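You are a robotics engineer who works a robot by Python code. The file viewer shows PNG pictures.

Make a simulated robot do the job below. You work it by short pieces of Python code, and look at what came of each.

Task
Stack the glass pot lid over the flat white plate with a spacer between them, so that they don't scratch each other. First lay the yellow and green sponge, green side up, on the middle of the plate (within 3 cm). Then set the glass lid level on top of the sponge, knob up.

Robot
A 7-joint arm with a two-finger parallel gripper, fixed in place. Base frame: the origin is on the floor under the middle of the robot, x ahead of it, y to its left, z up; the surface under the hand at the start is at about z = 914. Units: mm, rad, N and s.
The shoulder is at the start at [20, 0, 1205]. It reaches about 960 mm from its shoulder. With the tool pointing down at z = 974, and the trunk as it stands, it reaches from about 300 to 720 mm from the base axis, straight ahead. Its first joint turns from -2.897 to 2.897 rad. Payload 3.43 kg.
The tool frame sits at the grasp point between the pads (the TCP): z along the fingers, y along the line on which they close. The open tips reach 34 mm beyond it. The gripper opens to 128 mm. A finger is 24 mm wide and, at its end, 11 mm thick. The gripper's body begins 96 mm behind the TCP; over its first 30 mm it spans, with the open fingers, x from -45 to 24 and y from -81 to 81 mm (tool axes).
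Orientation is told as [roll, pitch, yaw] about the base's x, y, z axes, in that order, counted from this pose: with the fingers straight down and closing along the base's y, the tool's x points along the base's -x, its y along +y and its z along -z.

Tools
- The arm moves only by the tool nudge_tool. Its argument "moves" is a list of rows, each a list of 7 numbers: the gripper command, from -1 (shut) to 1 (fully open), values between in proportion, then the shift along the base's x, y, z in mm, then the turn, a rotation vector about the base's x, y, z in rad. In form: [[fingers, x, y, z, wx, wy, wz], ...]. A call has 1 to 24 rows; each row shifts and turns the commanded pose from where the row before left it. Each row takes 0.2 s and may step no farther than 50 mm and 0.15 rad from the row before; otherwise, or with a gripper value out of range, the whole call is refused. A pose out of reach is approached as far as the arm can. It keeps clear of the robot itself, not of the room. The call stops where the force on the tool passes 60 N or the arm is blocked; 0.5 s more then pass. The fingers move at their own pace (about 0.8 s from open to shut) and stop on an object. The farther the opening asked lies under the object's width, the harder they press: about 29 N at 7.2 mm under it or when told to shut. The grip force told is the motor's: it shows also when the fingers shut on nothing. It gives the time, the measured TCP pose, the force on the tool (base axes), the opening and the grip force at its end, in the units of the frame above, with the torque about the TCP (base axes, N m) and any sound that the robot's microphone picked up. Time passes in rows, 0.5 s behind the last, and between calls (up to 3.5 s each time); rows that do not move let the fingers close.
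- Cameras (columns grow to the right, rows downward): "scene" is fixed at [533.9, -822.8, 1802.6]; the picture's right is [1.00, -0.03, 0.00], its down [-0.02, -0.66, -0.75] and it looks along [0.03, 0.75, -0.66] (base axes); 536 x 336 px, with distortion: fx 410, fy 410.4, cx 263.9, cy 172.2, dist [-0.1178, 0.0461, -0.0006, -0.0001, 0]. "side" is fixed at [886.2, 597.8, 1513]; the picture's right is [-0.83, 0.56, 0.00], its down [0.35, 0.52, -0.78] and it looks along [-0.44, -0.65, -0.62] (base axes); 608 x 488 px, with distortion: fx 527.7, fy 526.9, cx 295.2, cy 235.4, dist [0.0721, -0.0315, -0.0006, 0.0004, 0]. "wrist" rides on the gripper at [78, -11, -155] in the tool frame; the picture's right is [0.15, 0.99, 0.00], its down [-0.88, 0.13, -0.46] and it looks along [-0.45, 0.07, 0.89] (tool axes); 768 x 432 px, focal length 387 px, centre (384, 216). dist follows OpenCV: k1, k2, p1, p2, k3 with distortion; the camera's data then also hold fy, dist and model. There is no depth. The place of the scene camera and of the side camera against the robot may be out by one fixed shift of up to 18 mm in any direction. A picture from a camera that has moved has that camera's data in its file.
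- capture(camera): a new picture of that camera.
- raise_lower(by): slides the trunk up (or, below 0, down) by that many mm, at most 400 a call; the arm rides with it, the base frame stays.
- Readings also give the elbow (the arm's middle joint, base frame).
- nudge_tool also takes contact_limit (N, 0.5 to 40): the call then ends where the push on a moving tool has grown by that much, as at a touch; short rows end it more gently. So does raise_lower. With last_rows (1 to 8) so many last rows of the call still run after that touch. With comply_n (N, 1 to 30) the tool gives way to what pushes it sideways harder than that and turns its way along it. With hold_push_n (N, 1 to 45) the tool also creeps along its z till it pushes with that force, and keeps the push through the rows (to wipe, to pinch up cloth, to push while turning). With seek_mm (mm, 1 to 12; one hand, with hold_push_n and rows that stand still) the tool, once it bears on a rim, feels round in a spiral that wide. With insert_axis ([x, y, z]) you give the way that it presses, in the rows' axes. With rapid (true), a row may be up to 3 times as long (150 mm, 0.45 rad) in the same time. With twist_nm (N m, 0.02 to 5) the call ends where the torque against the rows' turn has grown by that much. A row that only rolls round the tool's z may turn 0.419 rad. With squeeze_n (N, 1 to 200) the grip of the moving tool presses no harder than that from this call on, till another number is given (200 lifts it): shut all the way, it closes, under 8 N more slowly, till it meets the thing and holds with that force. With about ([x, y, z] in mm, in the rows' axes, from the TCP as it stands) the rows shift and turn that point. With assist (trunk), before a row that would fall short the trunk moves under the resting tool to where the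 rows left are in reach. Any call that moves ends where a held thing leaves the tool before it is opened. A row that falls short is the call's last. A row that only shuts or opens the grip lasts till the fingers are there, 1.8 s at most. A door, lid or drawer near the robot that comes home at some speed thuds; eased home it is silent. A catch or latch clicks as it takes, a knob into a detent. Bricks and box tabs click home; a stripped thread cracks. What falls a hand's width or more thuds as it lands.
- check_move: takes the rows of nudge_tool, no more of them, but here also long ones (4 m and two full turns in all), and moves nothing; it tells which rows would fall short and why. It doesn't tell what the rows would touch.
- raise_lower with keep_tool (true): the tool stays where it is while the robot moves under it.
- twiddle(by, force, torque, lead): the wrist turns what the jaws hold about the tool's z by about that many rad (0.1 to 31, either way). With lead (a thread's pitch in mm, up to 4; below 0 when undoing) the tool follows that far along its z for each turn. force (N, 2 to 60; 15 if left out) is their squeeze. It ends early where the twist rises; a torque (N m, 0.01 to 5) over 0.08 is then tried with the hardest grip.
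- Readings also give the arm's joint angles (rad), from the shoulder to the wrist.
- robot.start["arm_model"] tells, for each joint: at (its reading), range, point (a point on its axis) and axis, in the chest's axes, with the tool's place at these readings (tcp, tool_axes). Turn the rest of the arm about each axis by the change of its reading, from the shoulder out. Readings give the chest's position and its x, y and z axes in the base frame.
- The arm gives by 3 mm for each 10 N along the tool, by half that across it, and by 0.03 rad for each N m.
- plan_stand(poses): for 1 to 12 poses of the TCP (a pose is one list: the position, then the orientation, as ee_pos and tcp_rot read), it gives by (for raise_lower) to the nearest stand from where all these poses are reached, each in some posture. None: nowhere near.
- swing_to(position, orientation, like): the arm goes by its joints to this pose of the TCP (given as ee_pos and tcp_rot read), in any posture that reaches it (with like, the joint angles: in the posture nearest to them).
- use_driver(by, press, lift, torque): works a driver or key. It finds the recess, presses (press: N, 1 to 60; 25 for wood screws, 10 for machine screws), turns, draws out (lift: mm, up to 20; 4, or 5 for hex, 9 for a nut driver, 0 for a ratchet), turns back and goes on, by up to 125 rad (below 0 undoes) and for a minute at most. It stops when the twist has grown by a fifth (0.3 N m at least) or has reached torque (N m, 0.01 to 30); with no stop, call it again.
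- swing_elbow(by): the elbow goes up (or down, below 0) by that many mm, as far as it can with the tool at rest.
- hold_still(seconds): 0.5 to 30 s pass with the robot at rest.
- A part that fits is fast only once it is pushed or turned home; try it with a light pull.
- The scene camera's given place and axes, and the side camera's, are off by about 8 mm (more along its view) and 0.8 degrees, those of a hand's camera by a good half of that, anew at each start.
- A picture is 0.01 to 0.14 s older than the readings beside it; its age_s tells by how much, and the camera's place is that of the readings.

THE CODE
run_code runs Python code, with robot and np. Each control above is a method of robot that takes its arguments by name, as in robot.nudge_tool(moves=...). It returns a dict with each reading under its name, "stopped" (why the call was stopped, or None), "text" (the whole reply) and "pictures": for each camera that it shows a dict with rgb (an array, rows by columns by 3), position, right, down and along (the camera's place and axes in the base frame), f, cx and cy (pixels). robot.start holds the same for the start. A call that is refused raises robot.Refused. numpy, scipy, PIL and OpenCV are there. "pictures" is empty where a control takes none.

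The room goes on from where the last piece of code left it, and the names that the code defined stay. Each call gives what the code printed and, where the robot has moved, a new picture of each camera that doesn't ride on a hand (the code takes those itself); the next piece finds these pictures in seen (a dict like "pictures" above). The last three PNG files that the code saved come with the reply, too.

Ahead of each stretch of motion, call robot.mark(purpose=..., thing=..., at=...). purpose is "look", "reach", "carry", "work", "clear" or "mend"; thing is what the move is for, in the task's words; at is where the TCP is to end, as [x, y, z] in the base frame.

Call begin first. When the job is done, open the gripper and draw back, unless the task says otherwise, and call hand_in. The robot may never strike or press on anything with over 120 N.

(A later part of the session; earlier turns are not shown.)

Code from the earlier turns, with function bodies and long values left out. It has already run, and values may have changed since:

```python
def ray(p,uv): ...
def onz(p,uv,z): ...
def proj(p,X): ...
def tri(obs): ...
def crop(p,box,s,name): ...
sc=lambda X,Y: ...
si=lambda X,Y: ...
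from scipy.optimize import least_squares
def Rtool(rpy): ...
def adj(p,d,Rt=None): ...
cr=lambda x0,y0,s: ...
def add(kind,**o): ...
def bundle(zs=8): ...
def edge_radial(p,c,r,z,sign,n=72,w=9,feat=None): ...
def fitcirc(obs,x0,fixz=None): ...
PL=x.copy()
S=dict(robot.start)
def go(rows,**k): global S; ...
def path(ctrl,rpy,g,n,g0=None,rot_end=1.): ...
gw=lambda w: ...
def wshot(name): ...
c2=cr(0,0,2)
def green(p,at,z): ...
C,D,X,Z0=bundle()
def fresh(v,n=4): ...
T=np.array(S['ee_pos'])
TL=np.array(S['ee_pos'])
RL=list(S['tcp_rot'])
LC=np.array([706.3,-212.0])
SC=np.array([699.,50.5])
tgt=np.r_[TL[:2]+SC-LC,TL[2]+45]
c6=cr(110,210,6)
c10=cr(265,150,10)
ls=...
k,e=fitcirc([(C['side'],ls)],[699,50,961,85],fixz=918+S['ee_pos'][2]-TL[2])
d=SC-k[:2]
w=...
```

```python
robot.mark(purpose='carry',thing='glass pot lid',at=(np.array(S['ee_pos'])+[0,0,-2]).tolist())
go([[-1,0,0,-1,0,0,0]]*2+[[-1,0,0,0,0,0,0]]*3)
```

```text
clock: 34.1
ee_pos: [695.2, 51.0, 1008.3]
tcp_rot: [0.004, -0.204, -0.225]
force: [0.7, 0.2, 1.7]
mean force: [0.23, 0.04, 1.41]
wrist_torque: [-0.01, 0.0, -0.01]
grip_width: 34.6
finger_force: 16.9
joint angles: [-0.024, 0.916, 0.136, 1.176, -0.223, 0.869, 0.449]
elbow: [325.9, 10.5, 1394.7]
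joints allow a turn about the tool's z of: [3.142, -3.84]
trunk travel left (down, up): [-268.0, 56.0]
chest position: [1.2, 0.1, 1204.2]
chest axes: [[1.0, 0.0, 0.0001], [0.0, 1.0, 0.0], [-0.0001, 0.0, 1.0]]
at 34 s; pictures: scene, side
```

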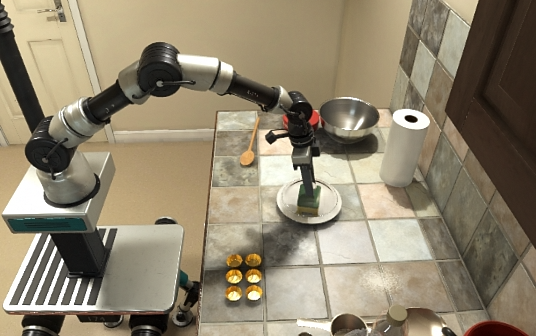

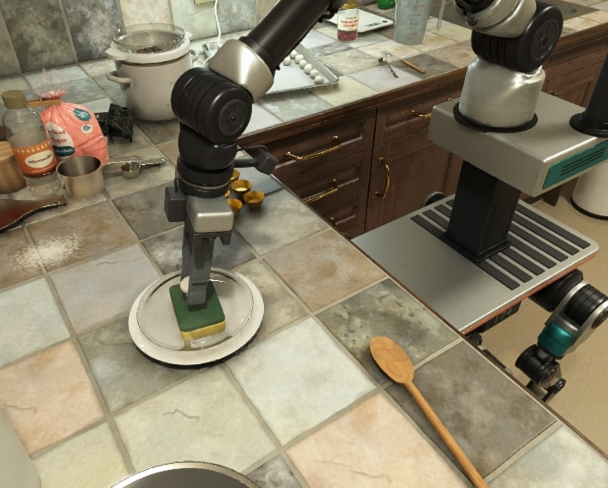

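```python
T=np.array(S['ee_pos']); end=T+[-75,0,135]
robot.mark(purpose='clear',thing='glass pot lid',at=end.tolist())
go([[gw(x),0,0,0,0,0,0] for x in(39,50,64)]+path([T+[-8,0,85],end],None,1,8,g0=gw(64)))
w=wshot('w13'); crop(w,(0,0,768,432),2,'w.png')
FS=fresh('side');FC=fresh('scene')
crop(FS,(110,210,285,380),6,'a.png');crop(FC,(265,150,355,235),10,'b.png')
```

```text
clock: 37.8
ee_pos: [619.7, 52.0, 1143.2]
tcp_rot: [0.006, -0.209, -0.226]
force: [-0.8, 0.5, -0.9]
wrist_torque: [0.0, 0.0, 0.03]
grip_width: 127.7
finger_force: 0.1
joint angles: [-0.009, 0.548, 0.154, 1.433, -0.18, 0.974, 0.443]
elbow: [238.3, 6.5, 1493.0]
joints allow a turn about the tool's z of: [3.316, -3.84]
trunk travel left (down, up): [-268.0, 56.0]
chest position: [1.1, 0.1, 1204.1]
chest axes: [[1.0, 0.0, 0.0002], [0.0, 1.0, 0.0], [-0.0002, 0.0, 1.0]]
at 38 s; pictures: scene, side, w.png, a.png, b.png
```

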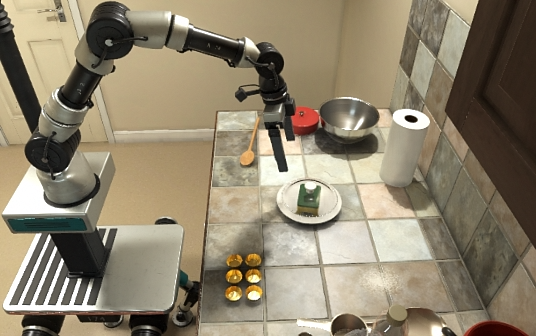

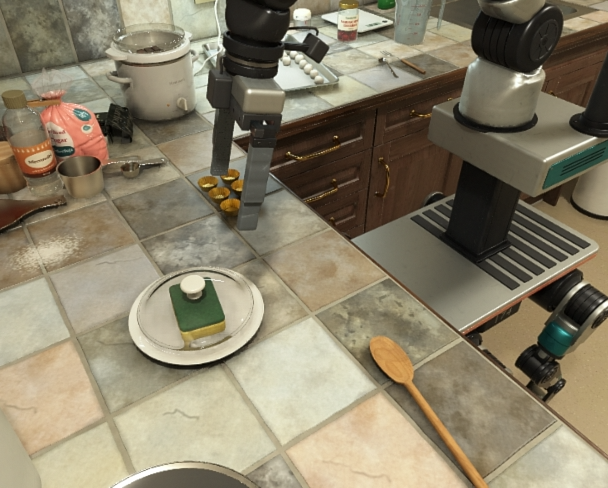

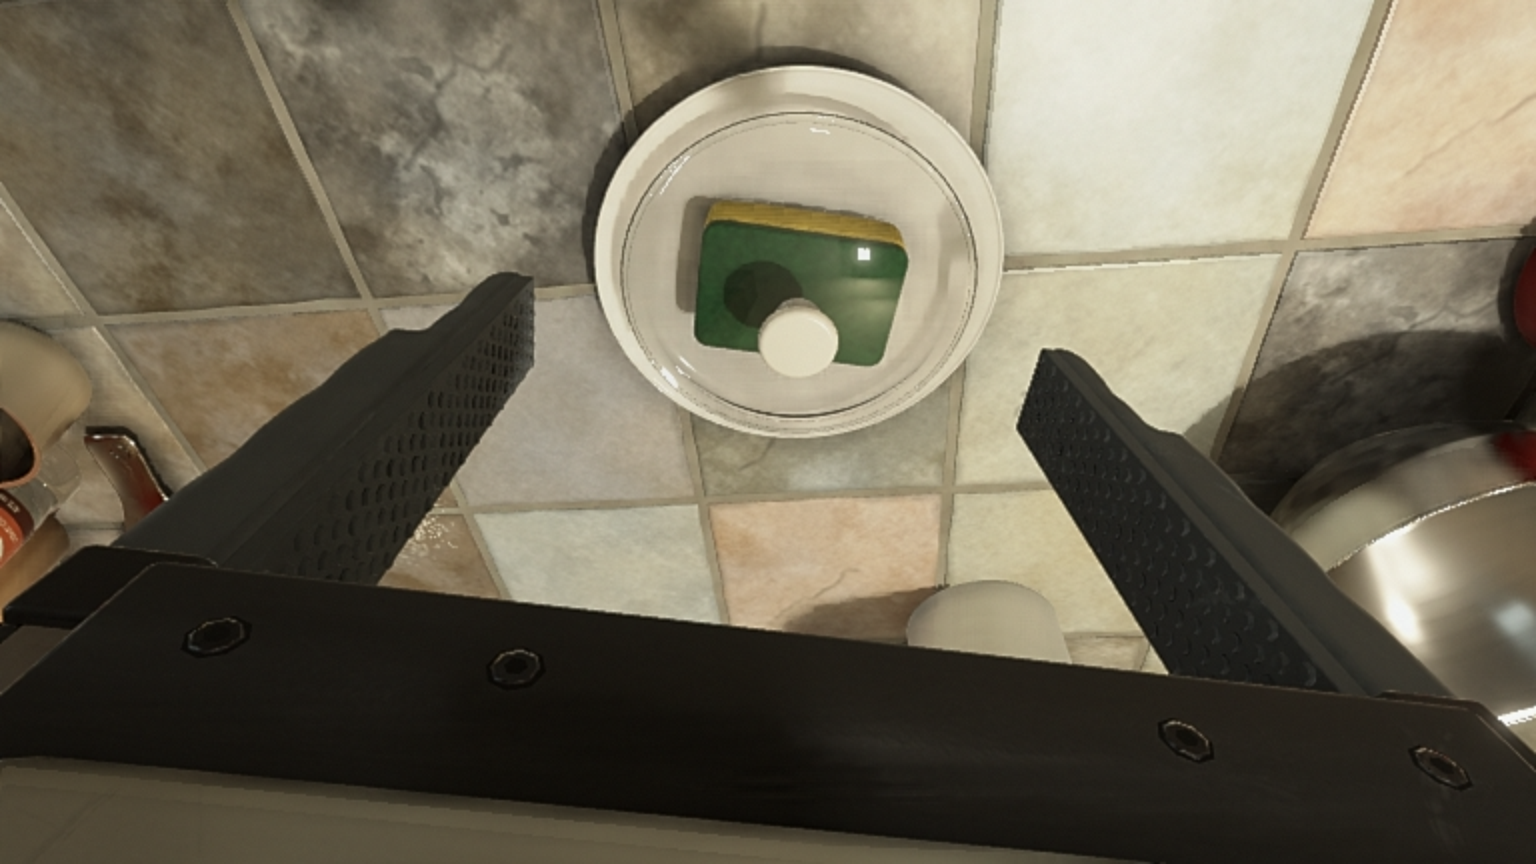

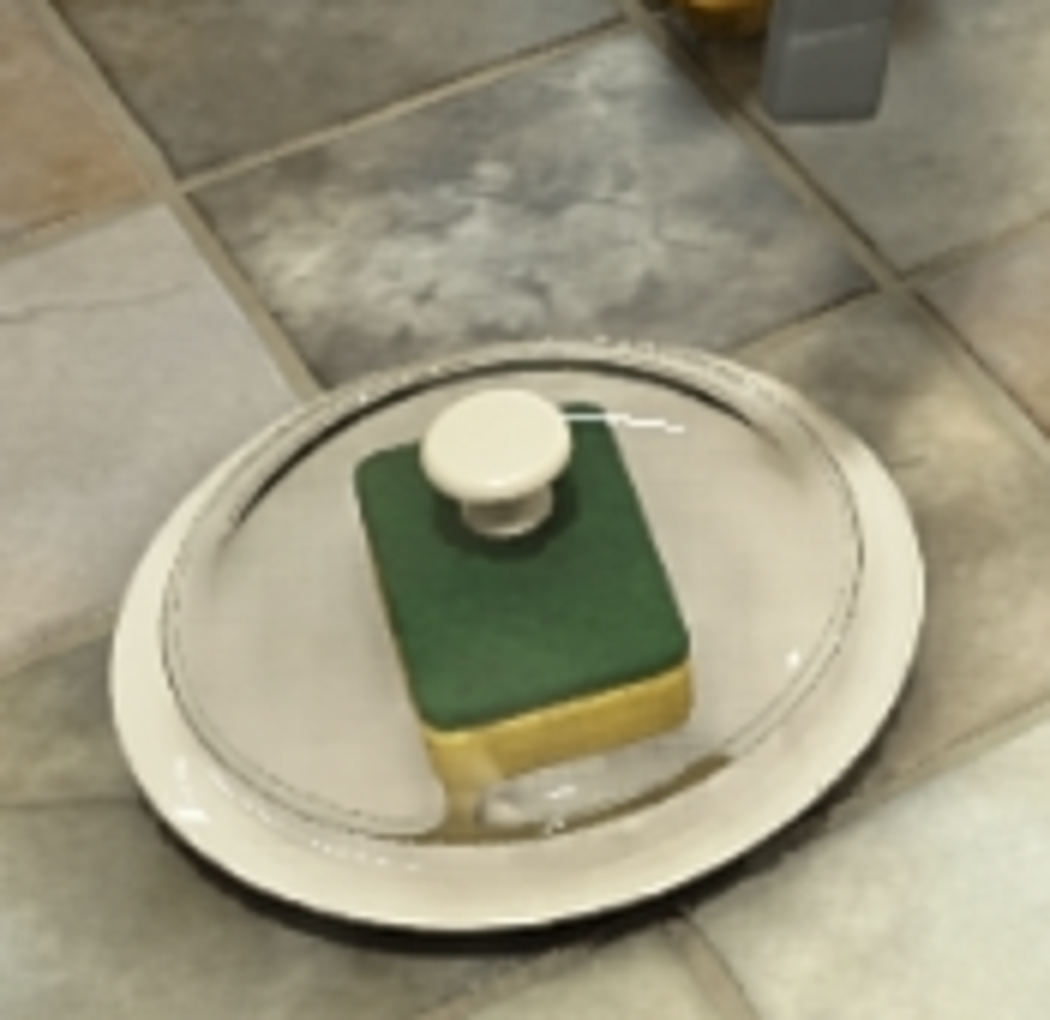

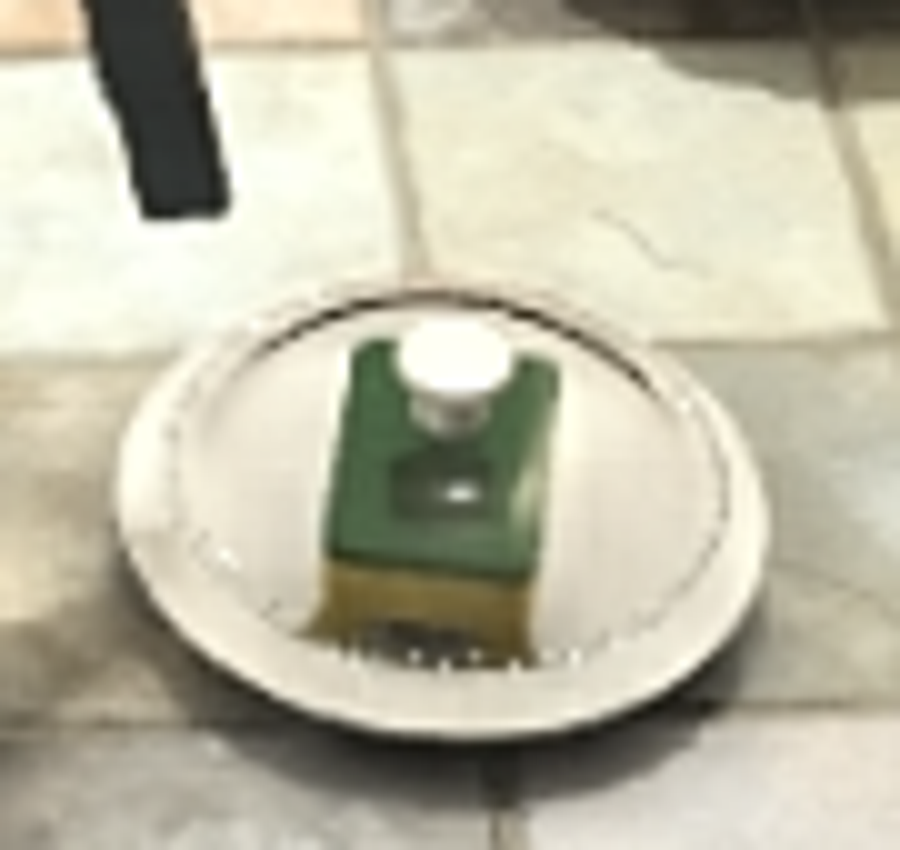

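```python
ls=[c6(*q) for q in [(161,625),(180,715),(245,787),(345,832),(460,843),(590,826),(710,778),(805,703),(852,625),(863,555),(835,462),(750,380),(580,338),(440,353),(330,392)]]
lw=[c2(*q) for q in [(800,111),(720,129),(655,180),(620,270),(640,345),(700,402),(800,427),(890,404),(952,348),(978,268),(950,185),(885,132)]]
def res(x):
    n=np.array([x[3],x[4],1.]);n/=np.linalg.norm(n);r=[]
    for p,uv in((C['side'],ls),(C['w13'],lw)):
        v=ray(p,uv);o=p['position'];Q=o+v*(((x[:3]-o)@n)/(v@n))[:,None];r.append(np.linalg.norm(Q-x[:3],axis=1)-84.8)
    return np.concatenate(r)
s=least_squares(res,[699,50,948,0,0]);print('rim centre',s.x[:3],'tilt deg',np.degrees(s.x[3:]),'rms',s.fun.std())
print('knob',tri([(C['side'],c6(496,439)),(C['scene'],c10(456,355)),(C['w13'],c2(798,343))]))
print('sponge',green(FS,[699,65,949],949))
pw=[c2(*q) for q in [(800,65),(700,90),(625,155),(594,255),(620,345),(700,417),(800,438),(900,414),(975,343),(1003,250),(972,150),(900,90)]]
print('plate',fitcirc([(C['w13'],pw)],PL,fixz=934.4))
```

```text
rim centre [699.3  50.2 945.9] tilt deg [0.9 0.8] rms 0.674018160205727
knob (array([698.9,  50.7, 991. ]), [0.8, 0.7, 0.6])
sponge ((698.8025512695312, 51.612918853759766), (88.12043762207031, 63.0202522277832), 75.87752532958984)
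plate (array([700. ,  49.9, 934.9,  99.6]), np.float64(0.29975239193928616))
at 38 s; pictures: none, as the robot has not moved
```

Request:
hand_in()

```text
Handed in.
```

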